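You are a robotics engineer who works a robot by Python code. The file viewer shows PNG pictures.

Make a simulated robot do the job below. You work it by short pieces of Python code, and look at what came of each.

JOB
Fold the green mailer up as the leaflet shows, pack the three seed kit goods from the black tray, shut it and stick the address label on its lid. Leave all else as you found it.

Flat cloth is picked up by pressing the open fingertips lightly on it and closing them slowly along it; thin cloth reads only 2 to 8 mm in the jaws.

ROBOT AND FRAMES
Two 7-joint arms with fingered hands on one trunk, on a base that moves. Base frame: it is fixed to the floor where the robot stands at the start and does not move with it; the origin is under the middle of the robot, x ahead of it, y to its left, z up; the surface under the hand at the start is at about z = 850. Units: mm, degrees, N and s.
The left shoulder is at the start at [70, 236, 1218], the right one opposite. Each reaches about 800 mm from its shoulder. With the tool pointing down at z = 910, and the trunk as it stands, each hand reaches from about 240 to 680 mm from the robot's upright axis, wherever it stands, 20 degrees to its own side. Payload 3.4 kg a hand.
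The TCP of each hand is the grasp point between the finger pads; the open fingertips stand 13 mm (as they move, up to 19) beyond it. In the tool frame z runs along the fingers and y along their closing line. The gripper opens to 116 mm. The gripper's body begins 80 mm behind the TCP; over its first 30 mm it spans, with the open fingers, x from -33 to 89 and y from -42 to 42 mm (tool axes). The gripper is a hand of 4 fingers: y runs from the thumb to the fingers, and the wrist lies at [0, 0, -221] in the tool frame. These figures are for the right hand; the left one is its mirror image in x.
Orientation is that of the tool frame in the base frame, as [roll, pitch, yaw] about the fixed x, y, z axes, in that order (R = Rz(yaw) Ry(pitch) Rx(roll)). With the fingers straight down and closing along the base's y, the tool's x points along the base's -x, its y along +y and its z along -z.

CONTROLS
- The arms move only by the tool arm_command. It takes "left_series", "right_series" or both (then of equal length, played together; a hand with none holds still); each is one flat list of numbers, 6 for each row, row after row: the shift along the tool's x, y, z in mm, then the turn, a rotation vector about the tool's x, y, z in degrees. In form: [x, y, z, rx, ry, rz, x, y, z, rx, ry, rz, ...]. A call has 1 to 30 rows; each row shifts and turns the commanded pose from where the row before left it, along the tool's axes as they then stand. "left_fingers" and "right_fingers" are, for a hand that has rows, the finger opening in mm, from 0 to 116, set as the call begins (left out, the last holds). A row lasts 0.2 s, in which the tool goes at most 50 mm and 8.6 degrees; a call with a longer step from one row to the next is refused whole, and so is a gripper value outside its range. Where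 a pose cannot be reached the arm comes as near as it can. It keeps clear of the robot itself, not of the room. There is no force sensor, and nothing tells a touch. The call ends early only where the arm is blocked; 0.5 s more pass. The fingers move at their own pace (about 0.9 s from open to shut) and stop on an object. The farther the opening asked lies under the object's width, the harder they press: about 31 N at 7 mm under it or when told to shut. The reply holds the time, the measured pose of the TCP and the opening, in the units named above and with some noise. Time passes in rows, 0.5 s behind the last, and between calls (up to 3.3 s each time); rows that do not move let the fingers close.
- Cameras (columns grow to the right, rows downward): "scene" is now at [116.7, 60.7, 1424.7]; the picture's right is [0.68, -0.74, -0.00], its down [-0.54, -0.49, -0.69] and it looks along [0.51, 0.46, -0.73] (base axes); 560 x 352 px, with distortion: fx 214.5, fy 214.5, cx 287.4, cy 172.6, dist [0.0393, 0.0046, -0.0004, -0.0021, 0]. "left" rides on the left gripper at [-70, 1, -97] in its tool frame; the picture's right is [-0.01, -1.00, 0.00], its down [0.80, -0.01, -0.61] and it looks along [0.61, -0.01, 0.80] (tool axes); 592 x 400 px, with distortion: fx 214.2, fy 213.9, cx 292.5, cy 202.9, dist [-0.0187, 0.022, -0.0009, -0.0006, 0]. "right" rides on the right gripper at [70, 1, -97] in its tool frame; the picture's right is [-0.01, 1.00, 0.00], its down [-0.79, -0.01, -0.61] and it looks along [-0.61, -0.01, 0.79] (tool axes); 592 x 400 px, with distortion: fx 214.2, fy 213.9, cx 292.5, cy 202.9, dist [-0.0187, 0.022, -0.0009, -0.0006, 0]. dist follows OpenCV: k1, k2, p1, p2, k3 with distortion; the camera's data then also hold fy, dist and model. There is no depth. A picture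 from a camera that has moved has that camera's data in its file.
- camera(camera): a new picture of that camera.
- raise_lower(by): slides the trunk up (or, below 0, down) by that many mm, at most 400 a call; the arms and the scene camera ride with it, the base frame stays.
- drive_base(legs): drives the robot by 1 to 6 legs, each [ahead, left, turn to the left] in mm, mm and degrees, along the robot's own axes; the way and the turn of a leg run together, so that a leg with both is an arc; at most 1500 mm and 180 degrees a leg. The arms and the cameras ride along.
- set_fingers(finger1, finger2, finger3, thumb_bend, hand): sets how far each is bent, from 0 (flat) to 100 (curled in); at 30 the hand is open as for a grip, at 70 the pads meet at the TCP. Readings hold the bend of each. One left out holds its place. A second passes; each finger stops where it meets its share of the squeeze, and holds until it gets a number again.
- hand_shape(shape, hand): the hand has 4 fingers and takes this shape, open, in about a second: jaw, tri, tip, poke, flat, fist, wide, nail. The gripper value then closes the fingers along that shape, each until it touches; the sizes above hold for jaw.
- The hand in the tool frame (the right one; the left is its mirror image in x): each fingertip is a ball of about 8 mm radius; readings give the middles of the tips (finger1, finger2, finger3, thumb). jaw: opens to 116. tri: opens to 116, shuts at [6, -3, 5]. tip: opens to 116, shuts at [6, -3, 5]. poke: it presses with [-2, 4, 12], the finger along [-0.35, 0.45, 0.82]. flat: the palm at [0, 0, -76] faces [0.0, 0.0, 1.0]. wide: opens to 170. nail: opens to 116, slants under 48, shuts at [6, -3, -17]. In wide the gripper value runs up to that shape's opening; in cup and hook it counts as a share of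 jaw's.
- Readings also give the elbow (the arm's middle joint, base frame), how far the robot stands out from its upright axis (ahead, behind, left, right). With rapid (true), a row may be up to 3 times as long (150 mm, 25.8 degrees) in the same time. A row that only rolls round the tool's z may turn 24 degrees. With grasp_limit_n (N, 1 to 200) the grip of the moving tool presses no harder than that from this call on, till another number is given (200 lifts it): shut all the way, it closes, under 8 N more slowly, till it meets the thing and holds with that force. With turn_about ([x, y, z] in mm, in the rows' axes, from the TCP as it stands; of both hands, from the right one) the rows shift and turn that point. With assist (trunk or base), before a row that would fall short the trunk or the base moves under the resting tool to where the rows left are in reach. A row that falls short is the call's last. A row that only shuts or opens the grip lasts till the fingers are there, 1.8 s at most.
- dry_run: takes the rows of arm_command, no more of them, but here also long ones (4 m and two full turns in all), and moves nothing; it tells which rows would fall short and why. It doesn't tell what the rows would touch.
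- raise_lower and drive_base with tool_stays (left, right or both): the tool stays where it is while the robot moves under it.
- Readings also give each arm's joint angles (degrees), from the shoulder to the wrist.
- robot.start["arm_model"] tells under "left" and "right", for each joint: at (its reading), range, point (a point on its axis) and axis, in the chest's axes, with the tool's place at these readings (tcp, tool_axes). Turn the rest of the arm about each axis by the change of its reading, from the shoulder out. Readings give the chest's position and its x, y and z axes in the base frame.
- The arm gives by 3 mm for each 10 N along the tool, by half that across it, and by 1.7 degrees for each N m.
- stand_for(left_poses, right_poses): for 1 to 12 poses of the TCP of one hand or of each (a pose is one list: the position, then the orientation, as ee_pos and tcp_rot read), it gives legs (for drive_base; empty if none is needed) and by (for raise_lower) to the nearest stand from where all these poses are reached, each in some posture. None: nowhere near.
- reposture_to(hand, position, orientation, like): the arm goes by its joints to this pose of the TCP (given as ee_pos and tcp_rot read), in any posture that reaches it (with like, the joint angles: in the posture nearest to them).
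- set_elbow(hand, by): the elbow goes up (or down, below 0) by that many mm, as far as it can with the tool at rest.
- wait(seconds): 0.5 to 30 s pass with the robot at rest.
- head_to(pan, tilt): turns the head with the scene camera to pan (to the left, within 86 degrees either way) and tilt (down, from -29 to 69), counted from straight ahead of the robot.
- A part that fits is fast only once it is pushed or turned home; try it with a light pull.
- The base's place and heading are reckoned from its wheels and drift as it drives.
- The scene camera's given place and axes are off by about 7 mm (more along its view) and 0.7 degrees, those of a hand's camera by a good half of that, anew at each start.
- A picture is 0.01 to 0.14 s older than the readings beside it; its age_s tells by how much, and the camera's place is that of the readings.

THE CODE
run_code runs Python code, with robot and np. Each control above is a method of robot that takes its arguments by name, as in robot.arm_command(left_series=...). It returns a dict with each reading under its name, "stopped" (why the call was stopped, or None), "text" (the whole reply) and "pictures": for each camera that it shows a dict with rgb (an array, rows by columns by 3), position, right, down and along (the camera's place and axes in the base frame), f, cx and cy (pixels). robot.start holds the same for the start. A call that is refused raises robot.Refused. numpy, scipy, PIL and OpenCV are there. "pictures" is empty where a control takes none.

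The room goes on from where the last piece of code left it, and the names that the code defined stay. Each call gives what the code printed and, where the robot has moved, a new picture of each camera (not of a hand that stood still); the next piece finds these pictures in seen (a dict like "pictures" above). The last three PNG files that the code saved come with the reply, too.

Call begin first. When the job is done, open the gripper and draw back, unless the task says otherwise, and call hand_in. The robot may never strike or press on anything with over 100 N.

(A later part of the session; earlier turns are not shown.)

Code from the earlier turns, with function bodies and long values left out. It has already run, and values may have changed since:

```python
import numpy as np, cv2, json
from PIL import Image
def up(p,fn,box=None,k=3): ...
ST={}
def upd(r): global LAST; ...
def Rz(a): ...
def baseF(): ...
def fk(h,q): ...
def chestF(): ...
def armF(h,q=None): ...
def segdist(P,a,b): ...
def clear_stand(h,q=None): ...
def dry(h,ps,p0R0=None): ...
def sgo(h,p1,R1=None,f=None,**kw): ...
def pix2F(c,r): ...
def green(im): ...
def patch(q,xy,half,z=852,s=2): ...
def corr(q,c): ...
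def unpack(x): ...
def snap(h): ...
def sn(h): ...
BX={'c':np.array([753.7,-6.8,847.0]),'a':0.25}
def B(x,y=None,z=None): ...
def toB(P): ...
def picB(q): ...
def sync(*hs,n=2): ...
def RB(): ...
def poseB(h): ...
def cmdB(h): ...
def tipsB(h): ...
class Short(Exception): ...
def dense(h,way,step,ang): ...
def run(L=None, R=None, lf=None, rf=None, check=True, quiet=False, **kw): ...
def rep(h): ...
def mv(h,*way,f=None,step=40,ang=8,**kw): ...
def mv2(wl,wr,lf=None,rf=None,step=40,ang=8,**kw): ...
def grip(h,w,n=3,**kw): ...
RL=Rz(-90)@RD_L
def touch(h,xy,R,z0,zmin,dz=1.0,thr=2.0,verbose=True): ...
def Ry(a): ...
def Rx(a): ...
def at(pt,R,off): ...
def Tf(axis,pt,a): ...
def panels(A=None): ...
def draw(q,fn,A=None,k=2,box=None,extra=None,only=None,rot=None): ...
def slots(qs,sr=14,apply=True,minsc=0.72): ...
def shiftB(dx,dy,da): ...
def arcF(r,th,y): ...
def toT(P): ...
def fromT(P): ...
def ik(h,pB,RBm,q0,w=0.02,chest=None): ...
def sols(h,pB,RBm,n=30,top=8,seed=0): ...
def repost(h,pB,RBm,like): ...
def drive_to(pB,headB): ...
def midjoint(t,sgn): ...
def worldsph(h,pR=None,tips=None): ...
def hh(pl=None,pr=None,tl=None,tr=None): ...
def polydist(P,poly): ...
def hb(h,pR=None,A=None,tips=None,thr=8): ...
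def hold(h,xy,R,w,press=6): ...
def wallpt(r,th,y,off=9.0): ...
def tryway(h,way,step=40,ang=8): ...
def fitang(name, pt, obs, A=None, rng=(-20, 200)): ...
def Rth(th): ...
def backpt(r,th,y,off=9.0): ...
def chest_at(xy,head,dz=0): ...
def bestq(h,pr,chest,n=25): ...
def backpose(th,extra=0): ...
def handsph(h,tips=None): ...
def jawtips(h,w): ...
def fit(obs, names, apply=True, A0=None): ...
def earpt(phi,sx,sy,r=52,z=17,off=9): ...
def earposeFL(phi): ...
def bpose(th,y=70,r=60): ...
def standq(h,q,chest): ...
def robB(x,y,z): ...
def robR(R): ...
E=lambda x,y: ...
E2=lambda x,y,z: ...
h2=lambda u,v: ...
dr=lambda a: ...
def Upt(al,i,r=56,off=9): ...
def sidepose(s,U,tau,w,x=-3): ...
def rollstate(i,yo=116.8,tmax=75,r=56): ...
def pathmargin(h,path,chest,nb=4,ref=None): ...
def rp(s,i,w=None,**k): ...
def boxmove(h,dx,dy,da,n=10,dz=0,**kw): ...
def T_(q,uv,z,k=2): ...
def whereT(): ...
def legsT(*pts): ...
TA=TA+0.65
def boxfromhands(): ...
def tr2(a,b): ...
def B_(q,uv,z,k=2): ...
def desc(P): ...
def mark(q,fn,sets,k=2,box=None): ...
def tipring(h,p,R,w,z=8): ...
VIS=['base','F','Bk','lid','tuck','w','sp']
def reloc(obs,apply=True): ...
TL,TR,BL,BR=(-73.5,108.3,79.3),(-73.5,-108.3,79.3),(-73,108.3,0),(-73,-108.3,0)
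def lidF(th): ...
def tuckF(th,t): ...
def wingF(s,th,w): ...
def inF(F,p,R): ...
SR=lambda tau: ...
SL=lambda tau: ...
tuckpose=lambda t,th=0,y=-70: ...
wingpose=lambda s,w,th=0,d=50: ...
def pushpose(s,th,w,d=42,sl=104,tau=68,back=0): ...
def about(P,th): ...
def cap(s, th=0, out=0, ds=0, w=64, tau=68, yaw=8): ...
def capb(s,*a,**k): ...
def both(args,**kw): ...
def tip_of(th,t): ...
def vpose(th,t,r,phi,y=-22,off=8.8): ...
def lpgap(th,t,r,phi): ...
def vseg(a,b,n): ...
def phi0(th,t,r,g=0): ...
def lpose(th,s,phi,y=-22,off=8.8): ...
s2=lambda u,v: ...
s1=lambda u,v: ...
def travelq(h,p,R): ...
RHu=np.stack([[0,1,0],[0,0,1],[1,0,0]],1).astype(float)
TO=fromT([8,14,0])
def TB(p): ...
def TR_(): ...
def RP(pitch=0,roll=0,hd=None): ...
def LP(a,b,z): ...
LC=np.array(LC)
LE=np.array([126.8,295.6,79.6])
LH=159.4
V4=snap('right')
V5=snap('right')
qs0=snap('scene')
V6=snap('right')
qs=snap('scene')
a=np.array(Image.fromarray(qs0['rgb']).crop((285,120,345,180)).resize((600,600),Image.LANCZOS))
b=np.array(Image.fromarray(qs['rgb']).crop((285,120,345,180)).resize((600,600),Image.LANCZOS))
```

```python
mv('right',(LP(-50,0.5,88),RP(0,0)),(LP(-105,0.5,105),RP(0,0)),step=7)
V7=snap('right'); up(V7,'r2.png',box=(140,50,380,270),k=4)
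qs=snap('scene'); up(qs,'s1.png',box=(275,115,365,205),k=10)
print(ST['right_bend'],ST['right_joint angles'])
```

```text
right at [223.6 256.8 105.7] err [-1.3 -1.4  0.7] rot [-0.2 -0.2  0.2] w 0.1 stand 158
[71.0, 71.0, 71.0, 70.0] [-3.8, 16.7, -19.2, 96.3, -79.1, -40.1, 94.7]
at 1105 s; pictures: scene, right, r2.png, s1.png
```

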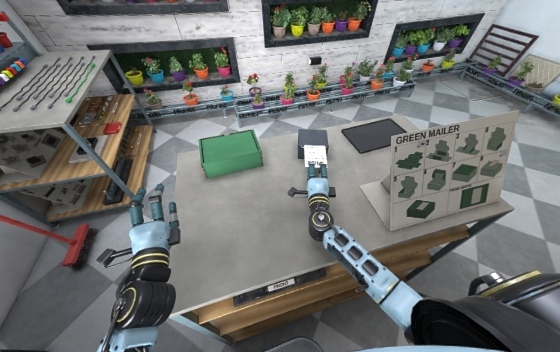

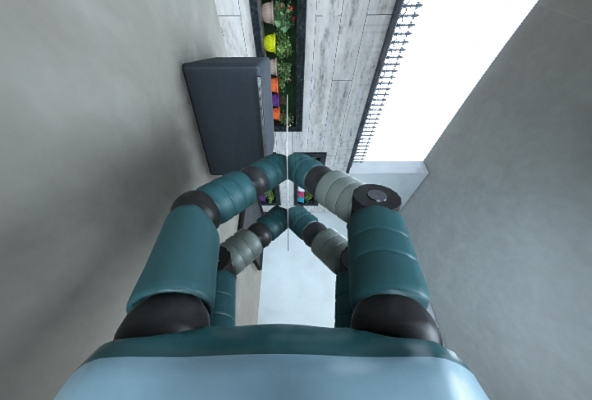

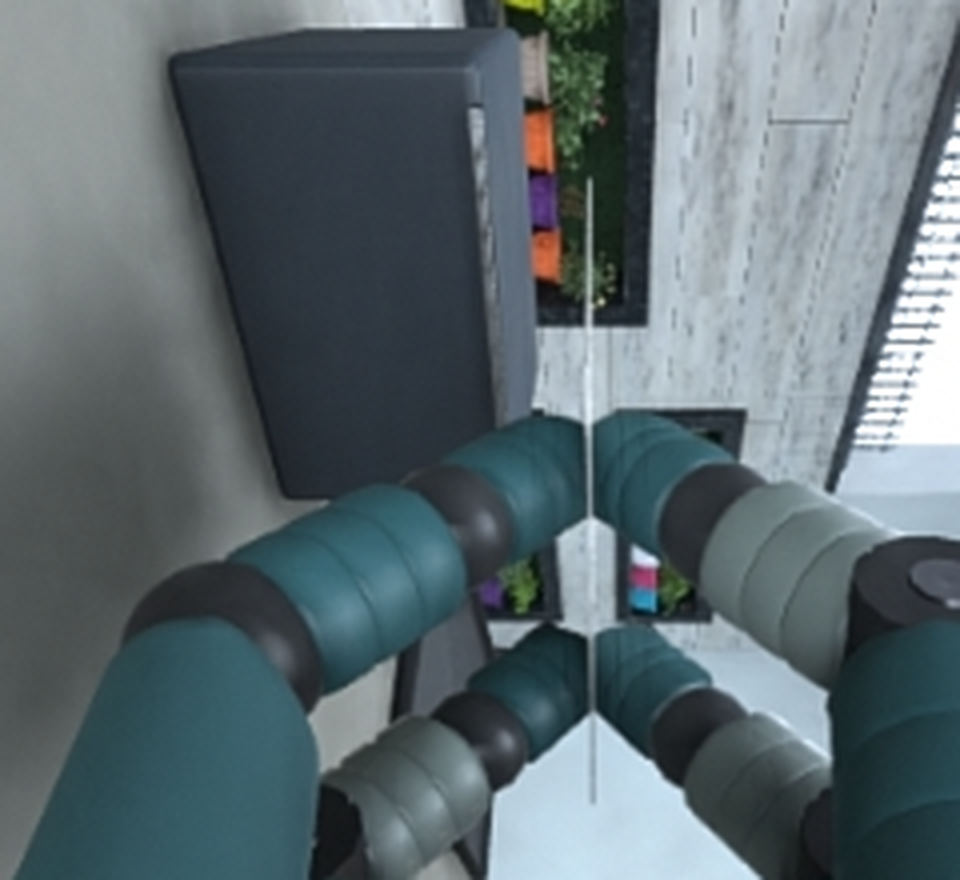

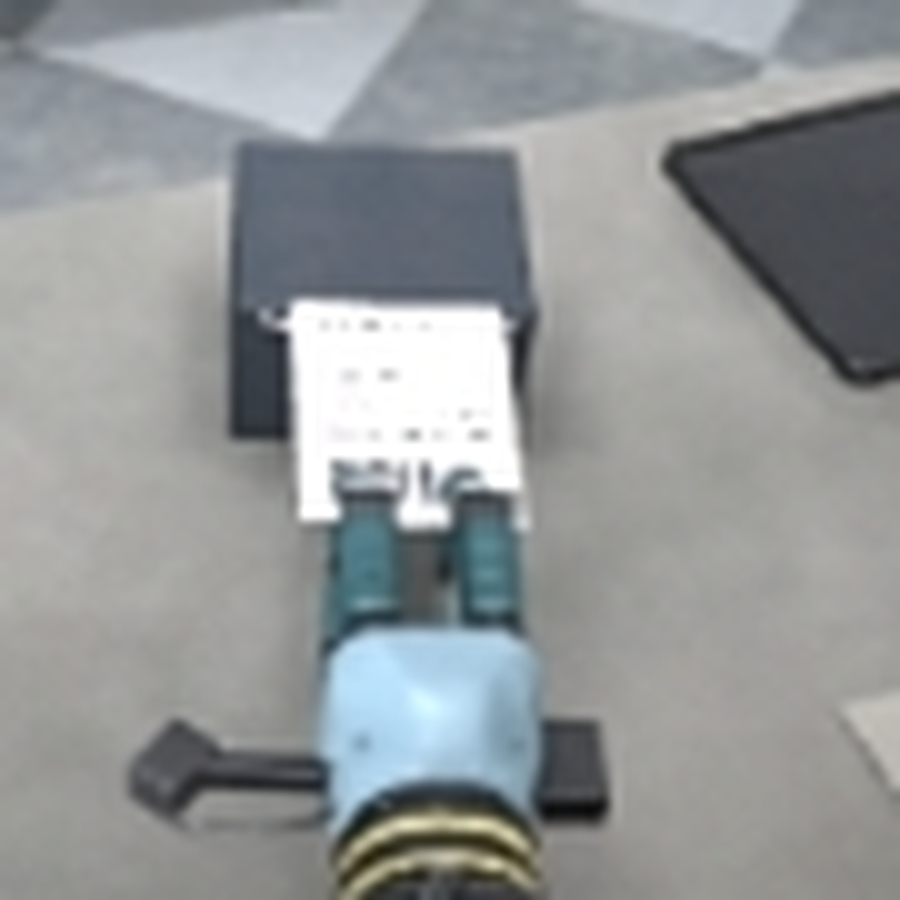

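```python
RB0=Rz(baseF()[1]-BX['a'])
mv('right',(LP(-125,0,190),RP(0,0)),(robB(490,-160,200),RB0@RHu),step=20,ang=5)
upd(robot.raise_lower(by=110)); sync('left','right')
upd(robot.head_to(pan=0,tilt=60))
print(ST['stands out'],ST['right_joint angles'])
legsT((-380,-200),(-380,410),(100,410))
```

```text
right at [306.1 129.7 200.7] err [-1.  -0.4  0.7] rot [0.  0.1 0.2] w 0.1 stand 231
[518.0, 263.0, 362.0, 401.0] [-16.7, 23.0, -27.5, 128.8, -61.6, -37.9, 69.2]
T (array([ 91.8, 401. ]), np.float64(1.1314747680248445)) 53.7 0.1
at 1120 s; pictures: scene, right, left
```

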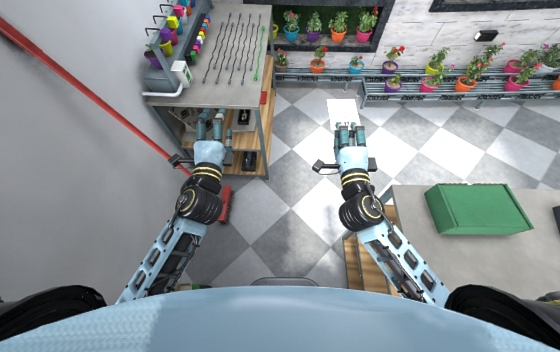

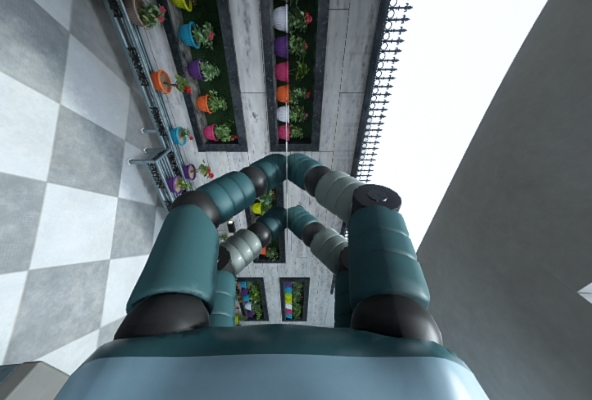

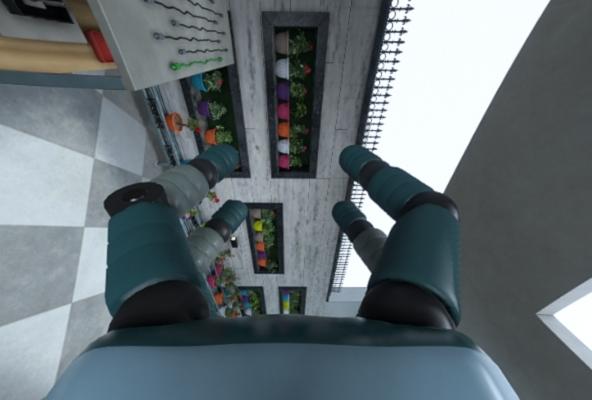

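```python
qs=snap('scene')
a=T_(qs,(782,371),847); b=T_(qs,(517,217),847); print(a,b)
m=(a[:2]+b[:2])/2; d=(b-a)[:2]; d/=np.linalg.norm(d); n=np.array([d[1],-d[0]]); hd=np.degrees(np.arctan2(n[1],n[0])); print(m,n,hd)
assert np.linalg.norm(m-[812,252])<50
legsT(tuple(m-n*245),float(hd),tuple(m+n*215))
```

```text
[580.  13.   0.] [969. 539.   0.]
[774.5 276. ] [ 0.8 -0.6] -36.48454511052359
T (array([943.1, 147.1]), np.float64(-36.46852523197518)) 53.7 0.1
at 1128 s; pictures: scene, right, left
```

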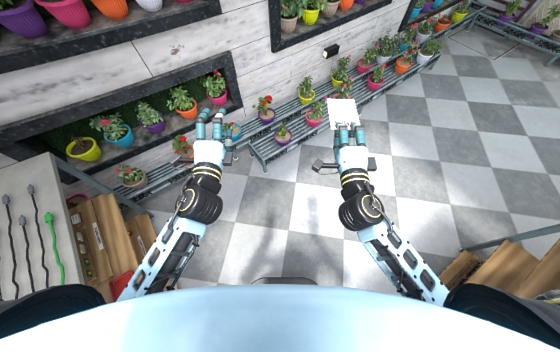

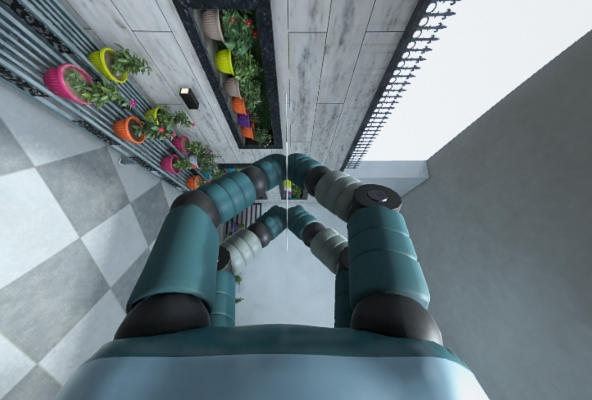

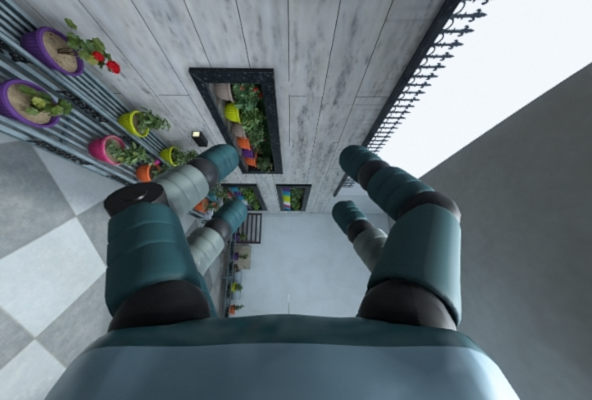

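```python
LBL=dict(z0=-3.0,z1=111.0,x=-1.5)
TGT=np.array([-0.7,-18.5]); ZL=78.0
def layR(th,dz=0,dx=0,dy=0,yaw=0):
    R=Rz(yaw)@Ry(th)@RHu
    far=np.array([TGT[0]+57+dx,TGT[1]+dy,ZL+dz])
    return far-R@np.array([LBL['x'],0,LBL['z1']]),R
pR=[layR(10,100),layR(18,30),layR(18),layR(18,0,-30),layR(18,20,-60)]
pL=[(np.array([54,-18,220.]),RL),(np.array([54,-18,95.]),RL),(np.array([0,-18,95.]),RL),(np.array([-48,-18,95.]),RL)]
for xy,hd,dz in [((-410,30),0,0),((-440,60),0,0),((-440,60),-15,0),((-470,80),-15,0),((-440,120),-25,0),((-440,0),0,0),((-470,0),0,-40),((-440,60),-15,-50)]:
    ch=chest_at(xy,hd,dz)
    mr,Qr=pathmargin('right',pR,ch); ml,Ql=pathmargin('left',pL,ch,ref=1)
    print(xy,hd,dz,round(mr),None if Qr is None else Qr[2].round(),round(ml),None if Ql is None else Ql[1].round())
```

```text
(-410, 30) 0 0 21 [ 18.  27. -95. 104. 124.  87. -77.] 22 [  61.   -1.  -88.   59. -117.   78.   63.]
(-440, 60) 0 0 26 [ 20.  32. -92. 105. -54. -81. 105.] 8 [  62.  -15.  -86.   34. -114.   74.   52.]
(-440, 60) -15 0 33 [ 23.  22. -94.  98. 127.  69. -81.] 24 [  61.   15.  -85.   68. -115.   77.   70.]
(-470, 80) -15 0 34 [ 23.  23. -88.  96. -52. -63.  98.] 25 [  63.    6.  -84.   52. -113.   75.   62.]
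(-440, 120) -25 0 32 [ 17.  25. -82.  98. -57. -51.  93.] 24 [  61.   19.  -84.   69. -114.   77.   76.]
(-440, 0) 0 0 24 [ 20.  20. -92.  97. 127.  84. -79.] 24 [  62.    1.  -87.   55. -115.   76.   56.]
(-470, 0) 0 -40 22 [ 25.  22. -90. 104. 133.  84. -84.] 22 [  67.   -1.  -85.   49. -111.   79.   52.]
(-440, 60) -15 -50 24 [ 26.  25. -93. 109. 132.  74. -88.] 19 [  65.   18.  -84.   75. -112.   82.   72.]
at 1128 s; pictures: none, as the robot has not moved
```

```python
t=toT(B(-510,70,0))[:2]; hdT=(BX['a']-15-TA+180)%360-180; print(t,hdT)
legsT((1010,-60),float(hdT),tuple(t))
upd(robot.head_to(pan=5,tilt=55))
qs=snap('scene'); draw(qs,'s.png',k=2,only=VIS)
```

```text
[ 998.6 -266.6] 166.7094917500483
T (array([ 991.1, -264.5]), np.float64(165.53147476802485)) 53.7 0.1
at 1140 s; pictures: scene, right, left, s.png
```

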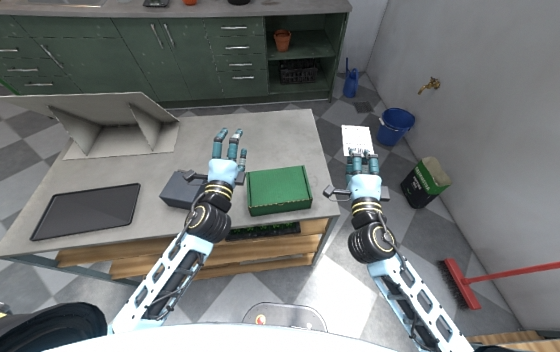

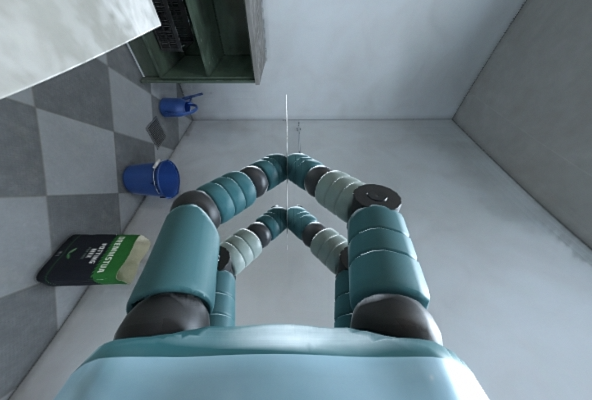

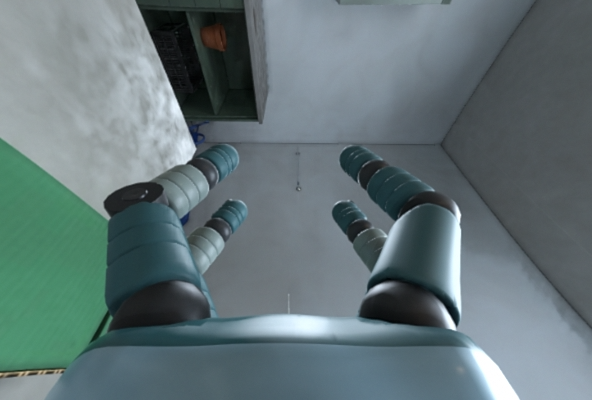

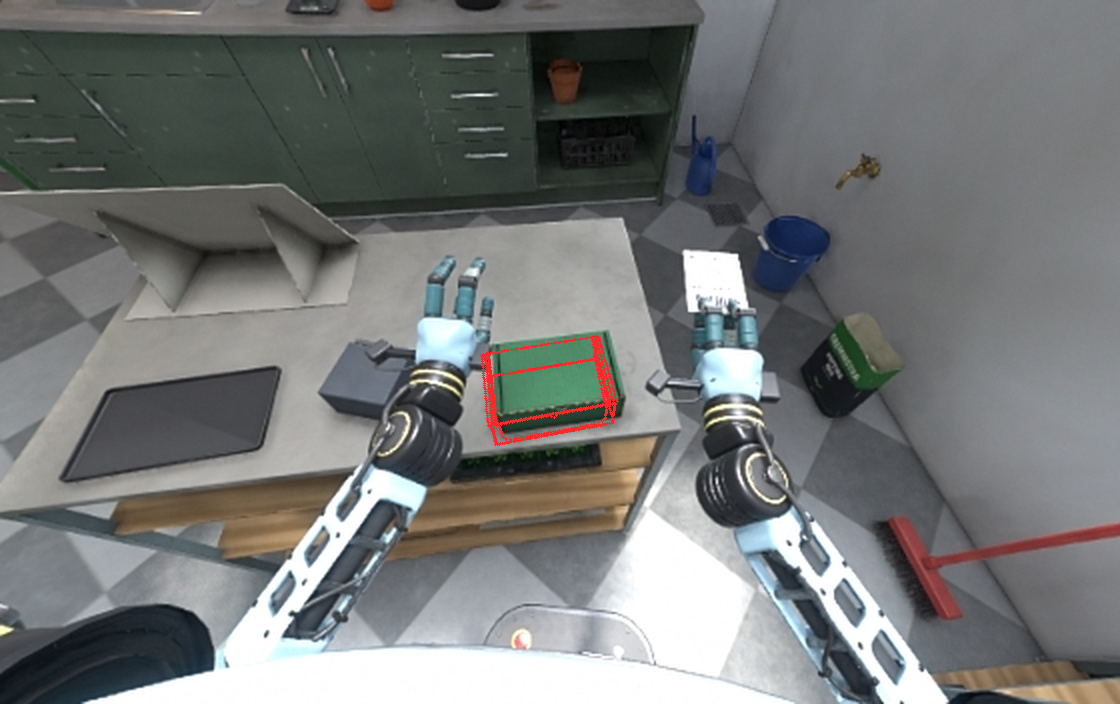

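```python
up(qs,'s1.png',box=(235,155,325,225),k=10)
KL=(72,108.3,79.3); KR=(72,-108.3,79.3)
old=(BX['c'].copy(),BX['a'])
reloc([(qs,TL,(499,414)),(qs,TR,(624,398)),(qs,KR,(609,332)),(qs,KL,(494,345)),(qs,BL,(502,432)),(qs,BR,(621,416))])
TO=TO+(BX['c']-old[0])
print('table corners',T_(qs,(622,218),847),T_(qs,(680,430),847))
drive_to([-450,70],-15)
qs=snap('scene'); draw(qs,'s.png',k=2,only=VIS)
```

```text
shift [ 13.9 -20.   -3.1] res [-1.3  0.1  0.8 -0.2  0.2 -1.3 -0.3 -1.2  0.4  0.7  0.   0.9]
box {'c': array([962.1, -10.5, 847. ]), 'a': np.float64(-195.5297782752825)}
table corners [12. 25.  0.] [603.  -6.   0.]
base in B [-455.4   73.9] 345.0297782752825
at 1144 s; pictures: scene, right, left, s1.png, s.png
```

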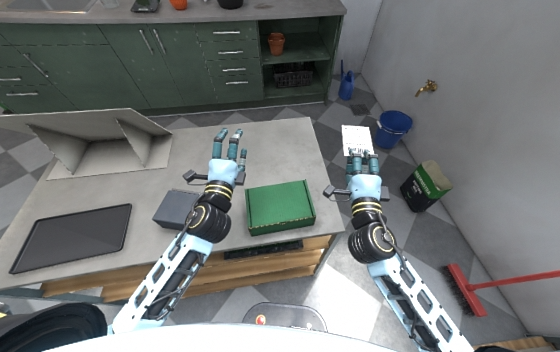

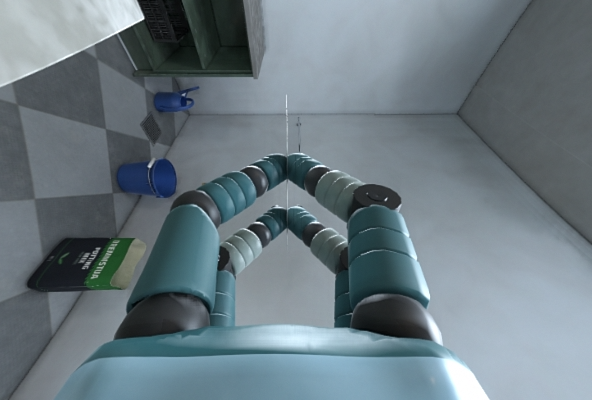

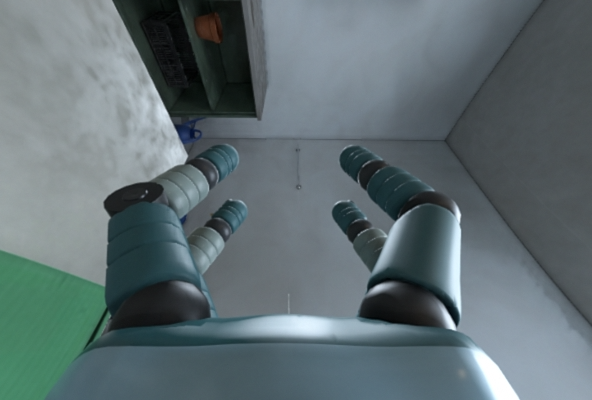

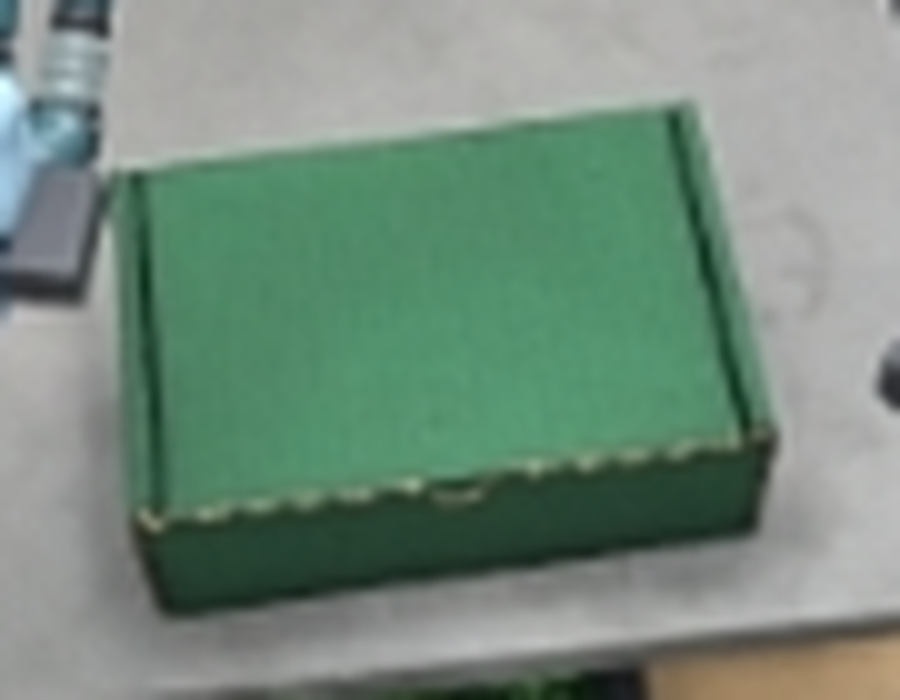

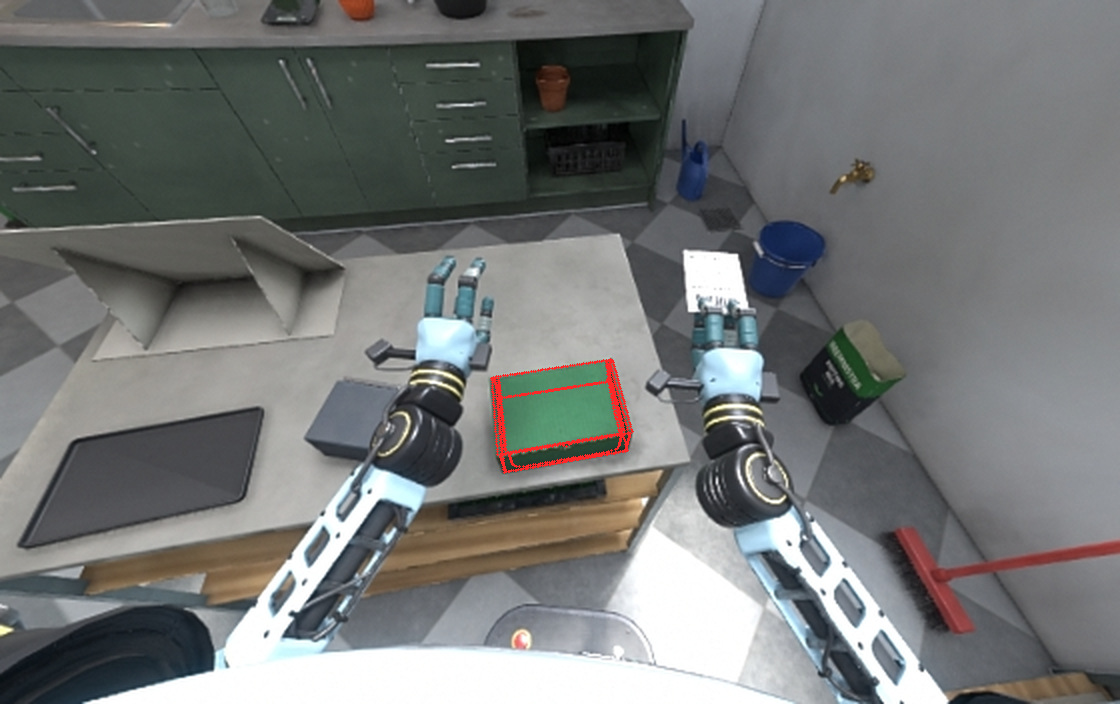

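```python
print(poseB('left')[0],poseB('right')[0])
qq=sols('left',np.array([0,130,250.]),RL,n=25)
repost('left',np.array([0,130,250.]),RL,[65,35,-88,100,-105,80,70])
mv('left',(np.array([0,50,215.]),RL),f=116)
ql=snap('left'); draw(ql,'l.png',k=2,only=VIS); up(ql,'l0.png',k=2)
```

```text
[ 76.2 101.7 310.5] [ -18.7 -207.   309.2]
30 [  97.   50. -108.  114.  -91.   76.   79.] elbow [-86.  413.7 542.7] 
30 [  90.   51. -100.  114.  -94.   81.   78.] elbow [-87.8 417.8 521. ] 
30 [  86.   51.  -96.  114.   84.  -83. -102.] elbow [-88.8 418.9 511.3] 
25 [  74.   51.  -82.  114.   79.  -90. -103.] elbow [-93.9 420.  478.2] 
25 [  74.   51.  -82.  114. -101.   90.   77.] elbow [-94.  420.1 477.9] 
25 [  74.   51.  -82.  114. -101.   90.   77.] elbow [-94.2 420.  476.6] 
24 [ 110.   46. -123.  114.  -84.   68.   78.] elbow [-85.3 400.5 583.5] 
17 [  61.   49.  -67.  114.   73.  -98. -105.] elbow [-102.5  415.3  439. ] 
left [ 927.1 -135.7 1097.4] [-179.9    0.    74.3] 53.7 [67.4, 50.4, -74.1, 115.2, -103.8, 94.3, 77.1] elbow [ 941.3 -440.4 1302.8]
right [1035.2  183.5 1156.3] [  90.     0.  -120.3] 0.1 [-16.9, 23.1, -27.4, 129.2, -61.5, -37.9, 69.0] elbow [1531.3   97.2 1118.9]
base (array([1381.1, -203.7]), 149.5) chest [1376.8 -198.2 1371.8] t 1148.0
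left at [  0.2  50.1 214.9] err [ 0.2  0.1 -0.1] rot [ 0.3 -0.  -0.1] w 115.5
at 1149 s; pictures: scene, left, l.png, l0.png
```

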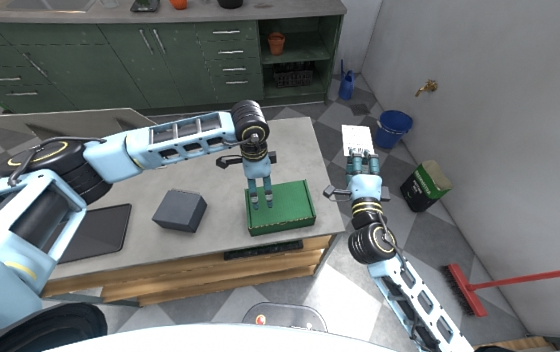

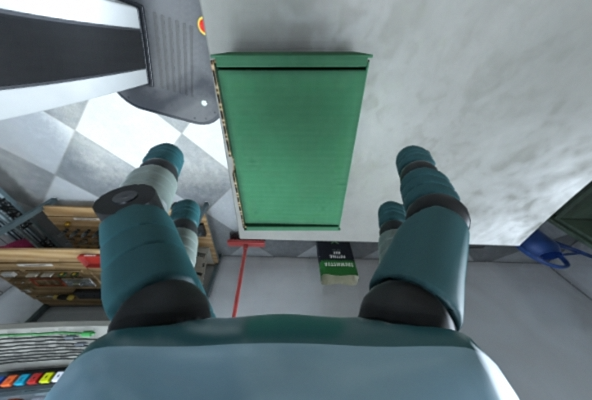

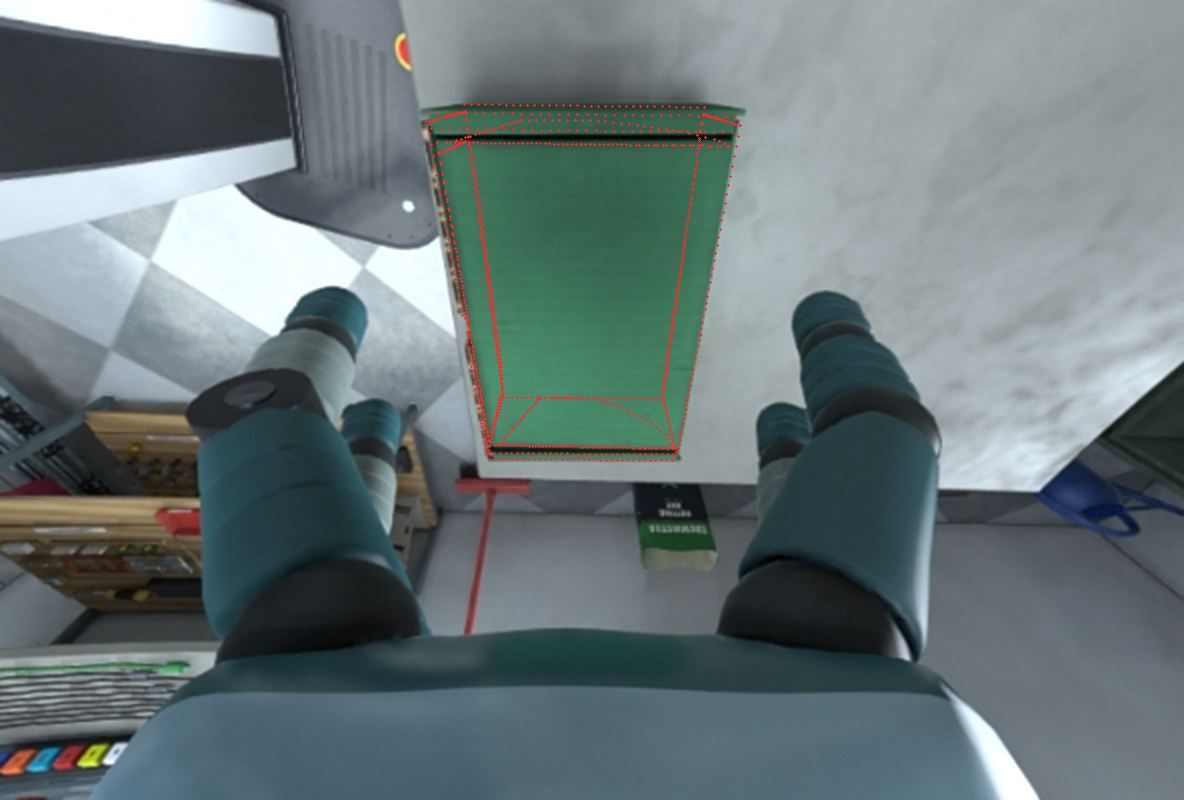

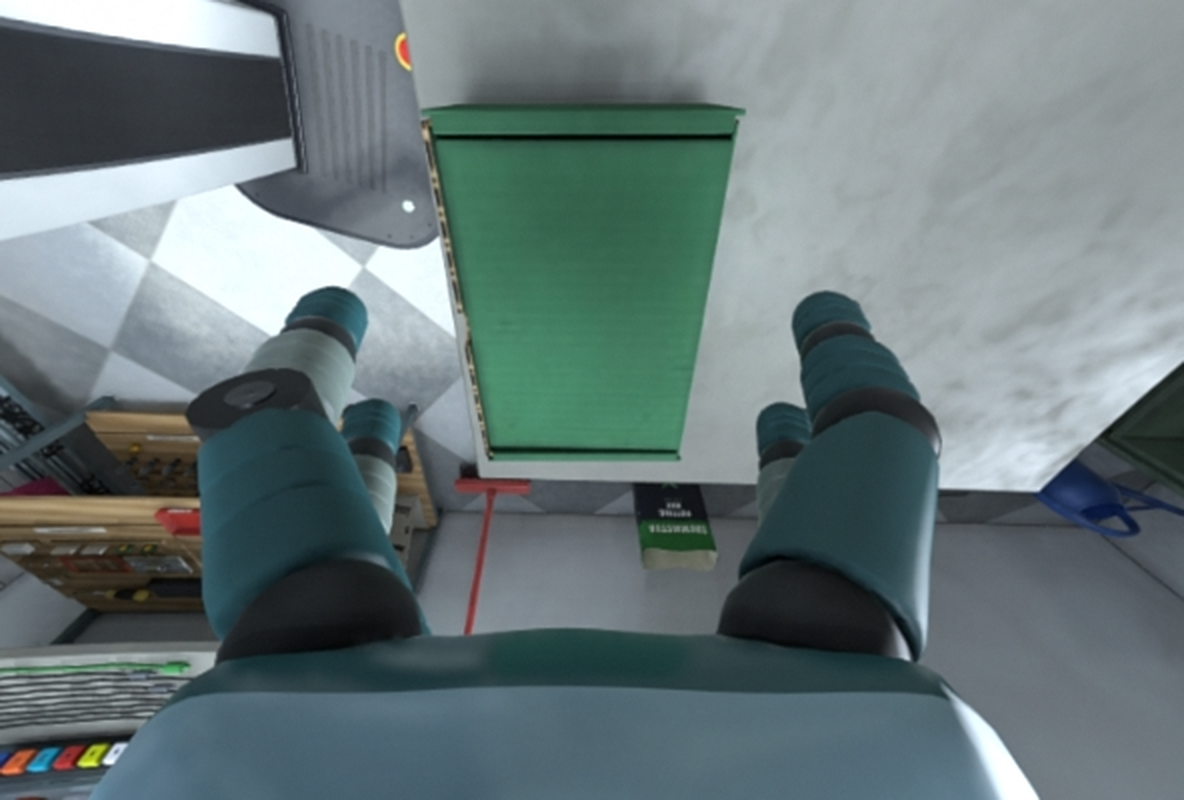

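```python
reloc([(ql,TL,(421,111)),(ql,KL,(746,111)),(ql,KR,(681,460)),(ql,TR,(487,460))])
sync('left','right')
mv('left',(np.array([10,140,210.]),RL))
pr,Rr=cmdB('right')
way=[(np.array([-45,-110,240.]),Rz(-5)@Ry(8)@RHu),layR(15,70),layR(19,35)]
print(tryway('right',way,30,5))
for w in way: print(hh(None,w), hb('right',w))
```

```text
shift [1.3 0.2 0.5] res [-0.5  0.   0.3  0.2 -0.1 -0.1  0.3 -0.3]
box {'c': array([960.8, -10.4, 847. ]), 'a': np.float64(-195.0490972441524)}
left at [ 10.9 139.3 211.1] err [ 0.9 -0.7  1.1] rot [-0.2  0.5  0.4] w 115.5 
every row is in reach
(147, 21, 33) 
(86, 1, 33) 
(81, 1, 33)
at 1151 s; pictures: scene, left
```

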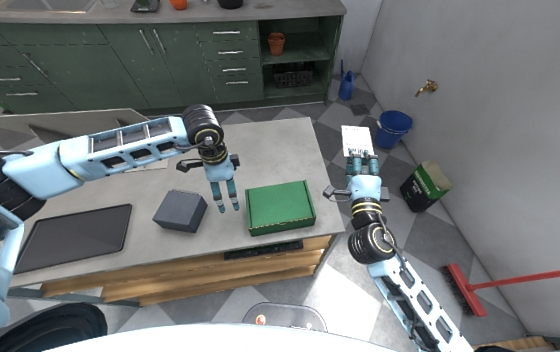

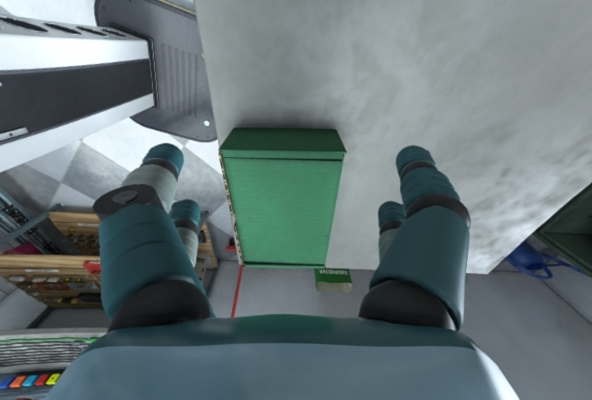

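```python
def lblpts(pR=None):
    p,R=poseB('right') if pR is None else pR
    Rl=R@Ry(LBL.get('a',0))
    c=p+R@np.array([LBL['x'],0,LBL['z0']])
    return np.array([c+Rl@np.array([s*37.5,0,z]) for s,z in((1,114),(-1,114),(-1,0),(1,0))])
TG4=np.array([[TGT[0]+a*57,TGT[1]+b*37.5,ZL] for a,b in((1,1),(1,-1),(-1,-1),(-1,1))])
mv('right',*way,step=22,ang=4)
print(ST['right_joint angles'])
mv('left',(np.array([15,60,215.]),RL))
ql=snap('left'); qr=snap('right')
mark(ql,'l.png',[(lblpts(),(255,0,0)),(TG4,(255,255,0)),([TL,TR,KL,KR],(0,255,255))],k=4,box=(170,30,420,280))
mark(qr,'r.png',[(lblpts(),(255,0,0)),(TG4,(255,255,0)),([TL,TR,KL,KR],(0,255,255))],k=2)
```

```text
right at [-49.4 -15.5 150.6] err [-0.8  1.5  1.5] rot [-0.1  0.1  0.1] w 0.1 stand 585
[-17.0, 9.9, -47.0, 107.5, -64.5, -36.3, 64.4]
left at [ 13.9  59.6 213.7] err [-1.1 -0.4 -1.3] rot [-0.   0.5  0.4] w 115.5
at 1156 s; pictures: scene, right, left, l.png, r.png
```

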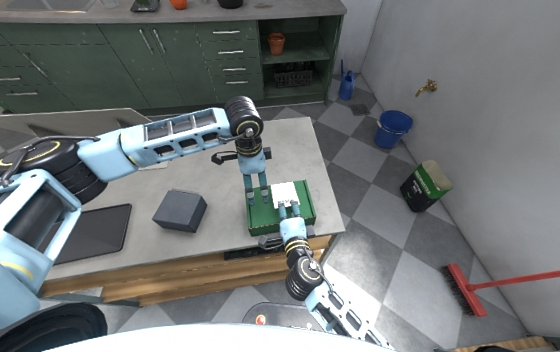

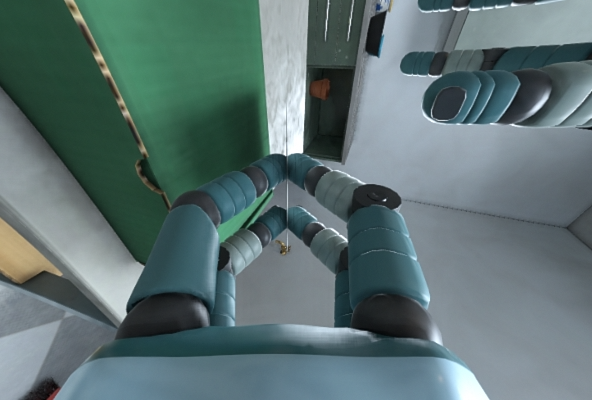

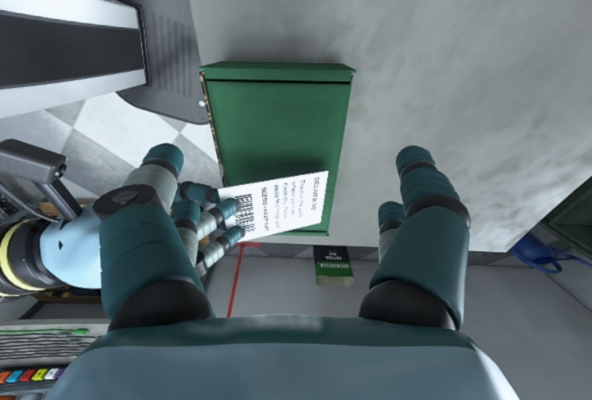

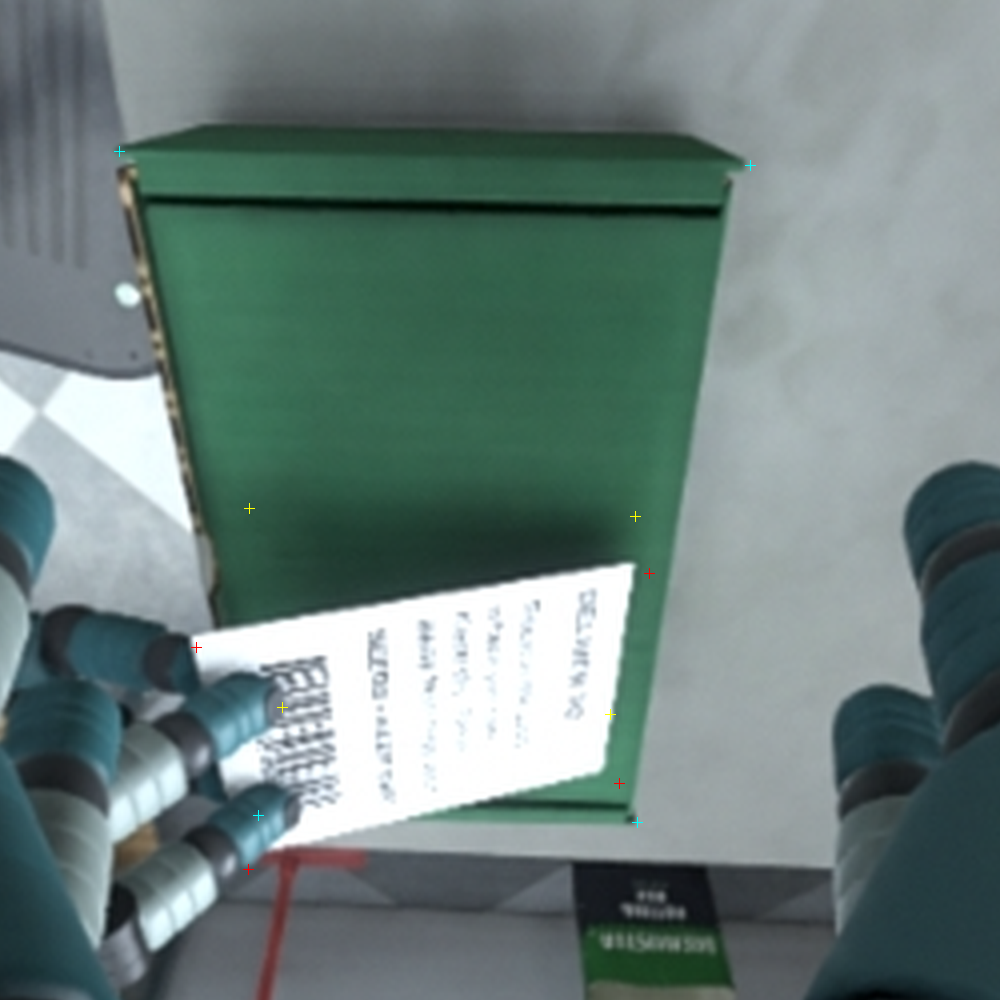

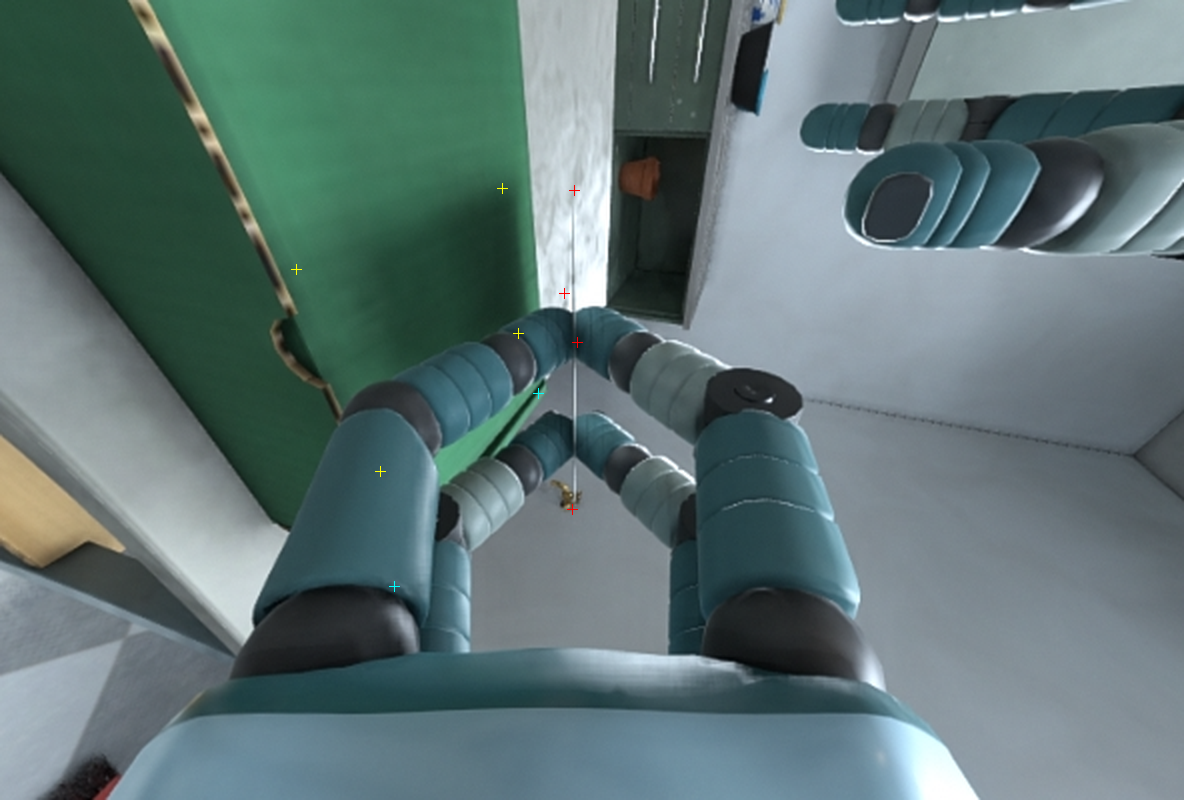

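```python
c4=lambda u,v,o=(170,30),k=4:(2*(o[0]+(u+.5)/k)-.5,2*(o[1]+(v+.5)/k)-.5)
P=lblpts(); print(P.round(1))
for uv,p in zip([(634,563),(604,769),None,(191,635)],P):
    if uv: print(B_(ql,c4(*uv),p[2]))
mv('right',layR(19,10,2,-2),layR(19,10,2,-2),step=8)
mv('left',(np.array([22,-15,190.]),RL))
print(hh())
ql=snap('left'); qr=snap('right')
mark(ql,'l.png',[(lblpts(),(255,0,0)),(TG4,(255,255,0)),([TL,TR,KL,KR],(0,255,255))],k=4,box=(150,0,420,250))
mark(qr,'r.png',[(lblpts(),(255,0,0)),(TG4,(255,255,0)),([TL,TR,KL,KR],(0,255,255))],k=4,box=(120,30,380,280))
```

```text
[[ 55.3  20.2 114.2]
 [ 55.5 -54.8 114.3]
 [-52.3 -55.  151.6]
 [-52.5  20.  151.5]]
[ 50.9  23.1 114.2]
[ 50.2 -49.  114.3]
[-52.9  23.2 151.5]
right at [-45.9 -19.8 125.5] err [ 0.7 -0.8  1.4] rot [-0.1  0.1  0.1] w 0.1 stand 589
left at [ 21.2 -14.1 189.9] err [-0.8  0.9 -0.1] rot [0.1 0.6 0.4] w 115.5 
(8, 0, 20)
at 1158 s; pictures: scene, right, left, l.png, r.png
```

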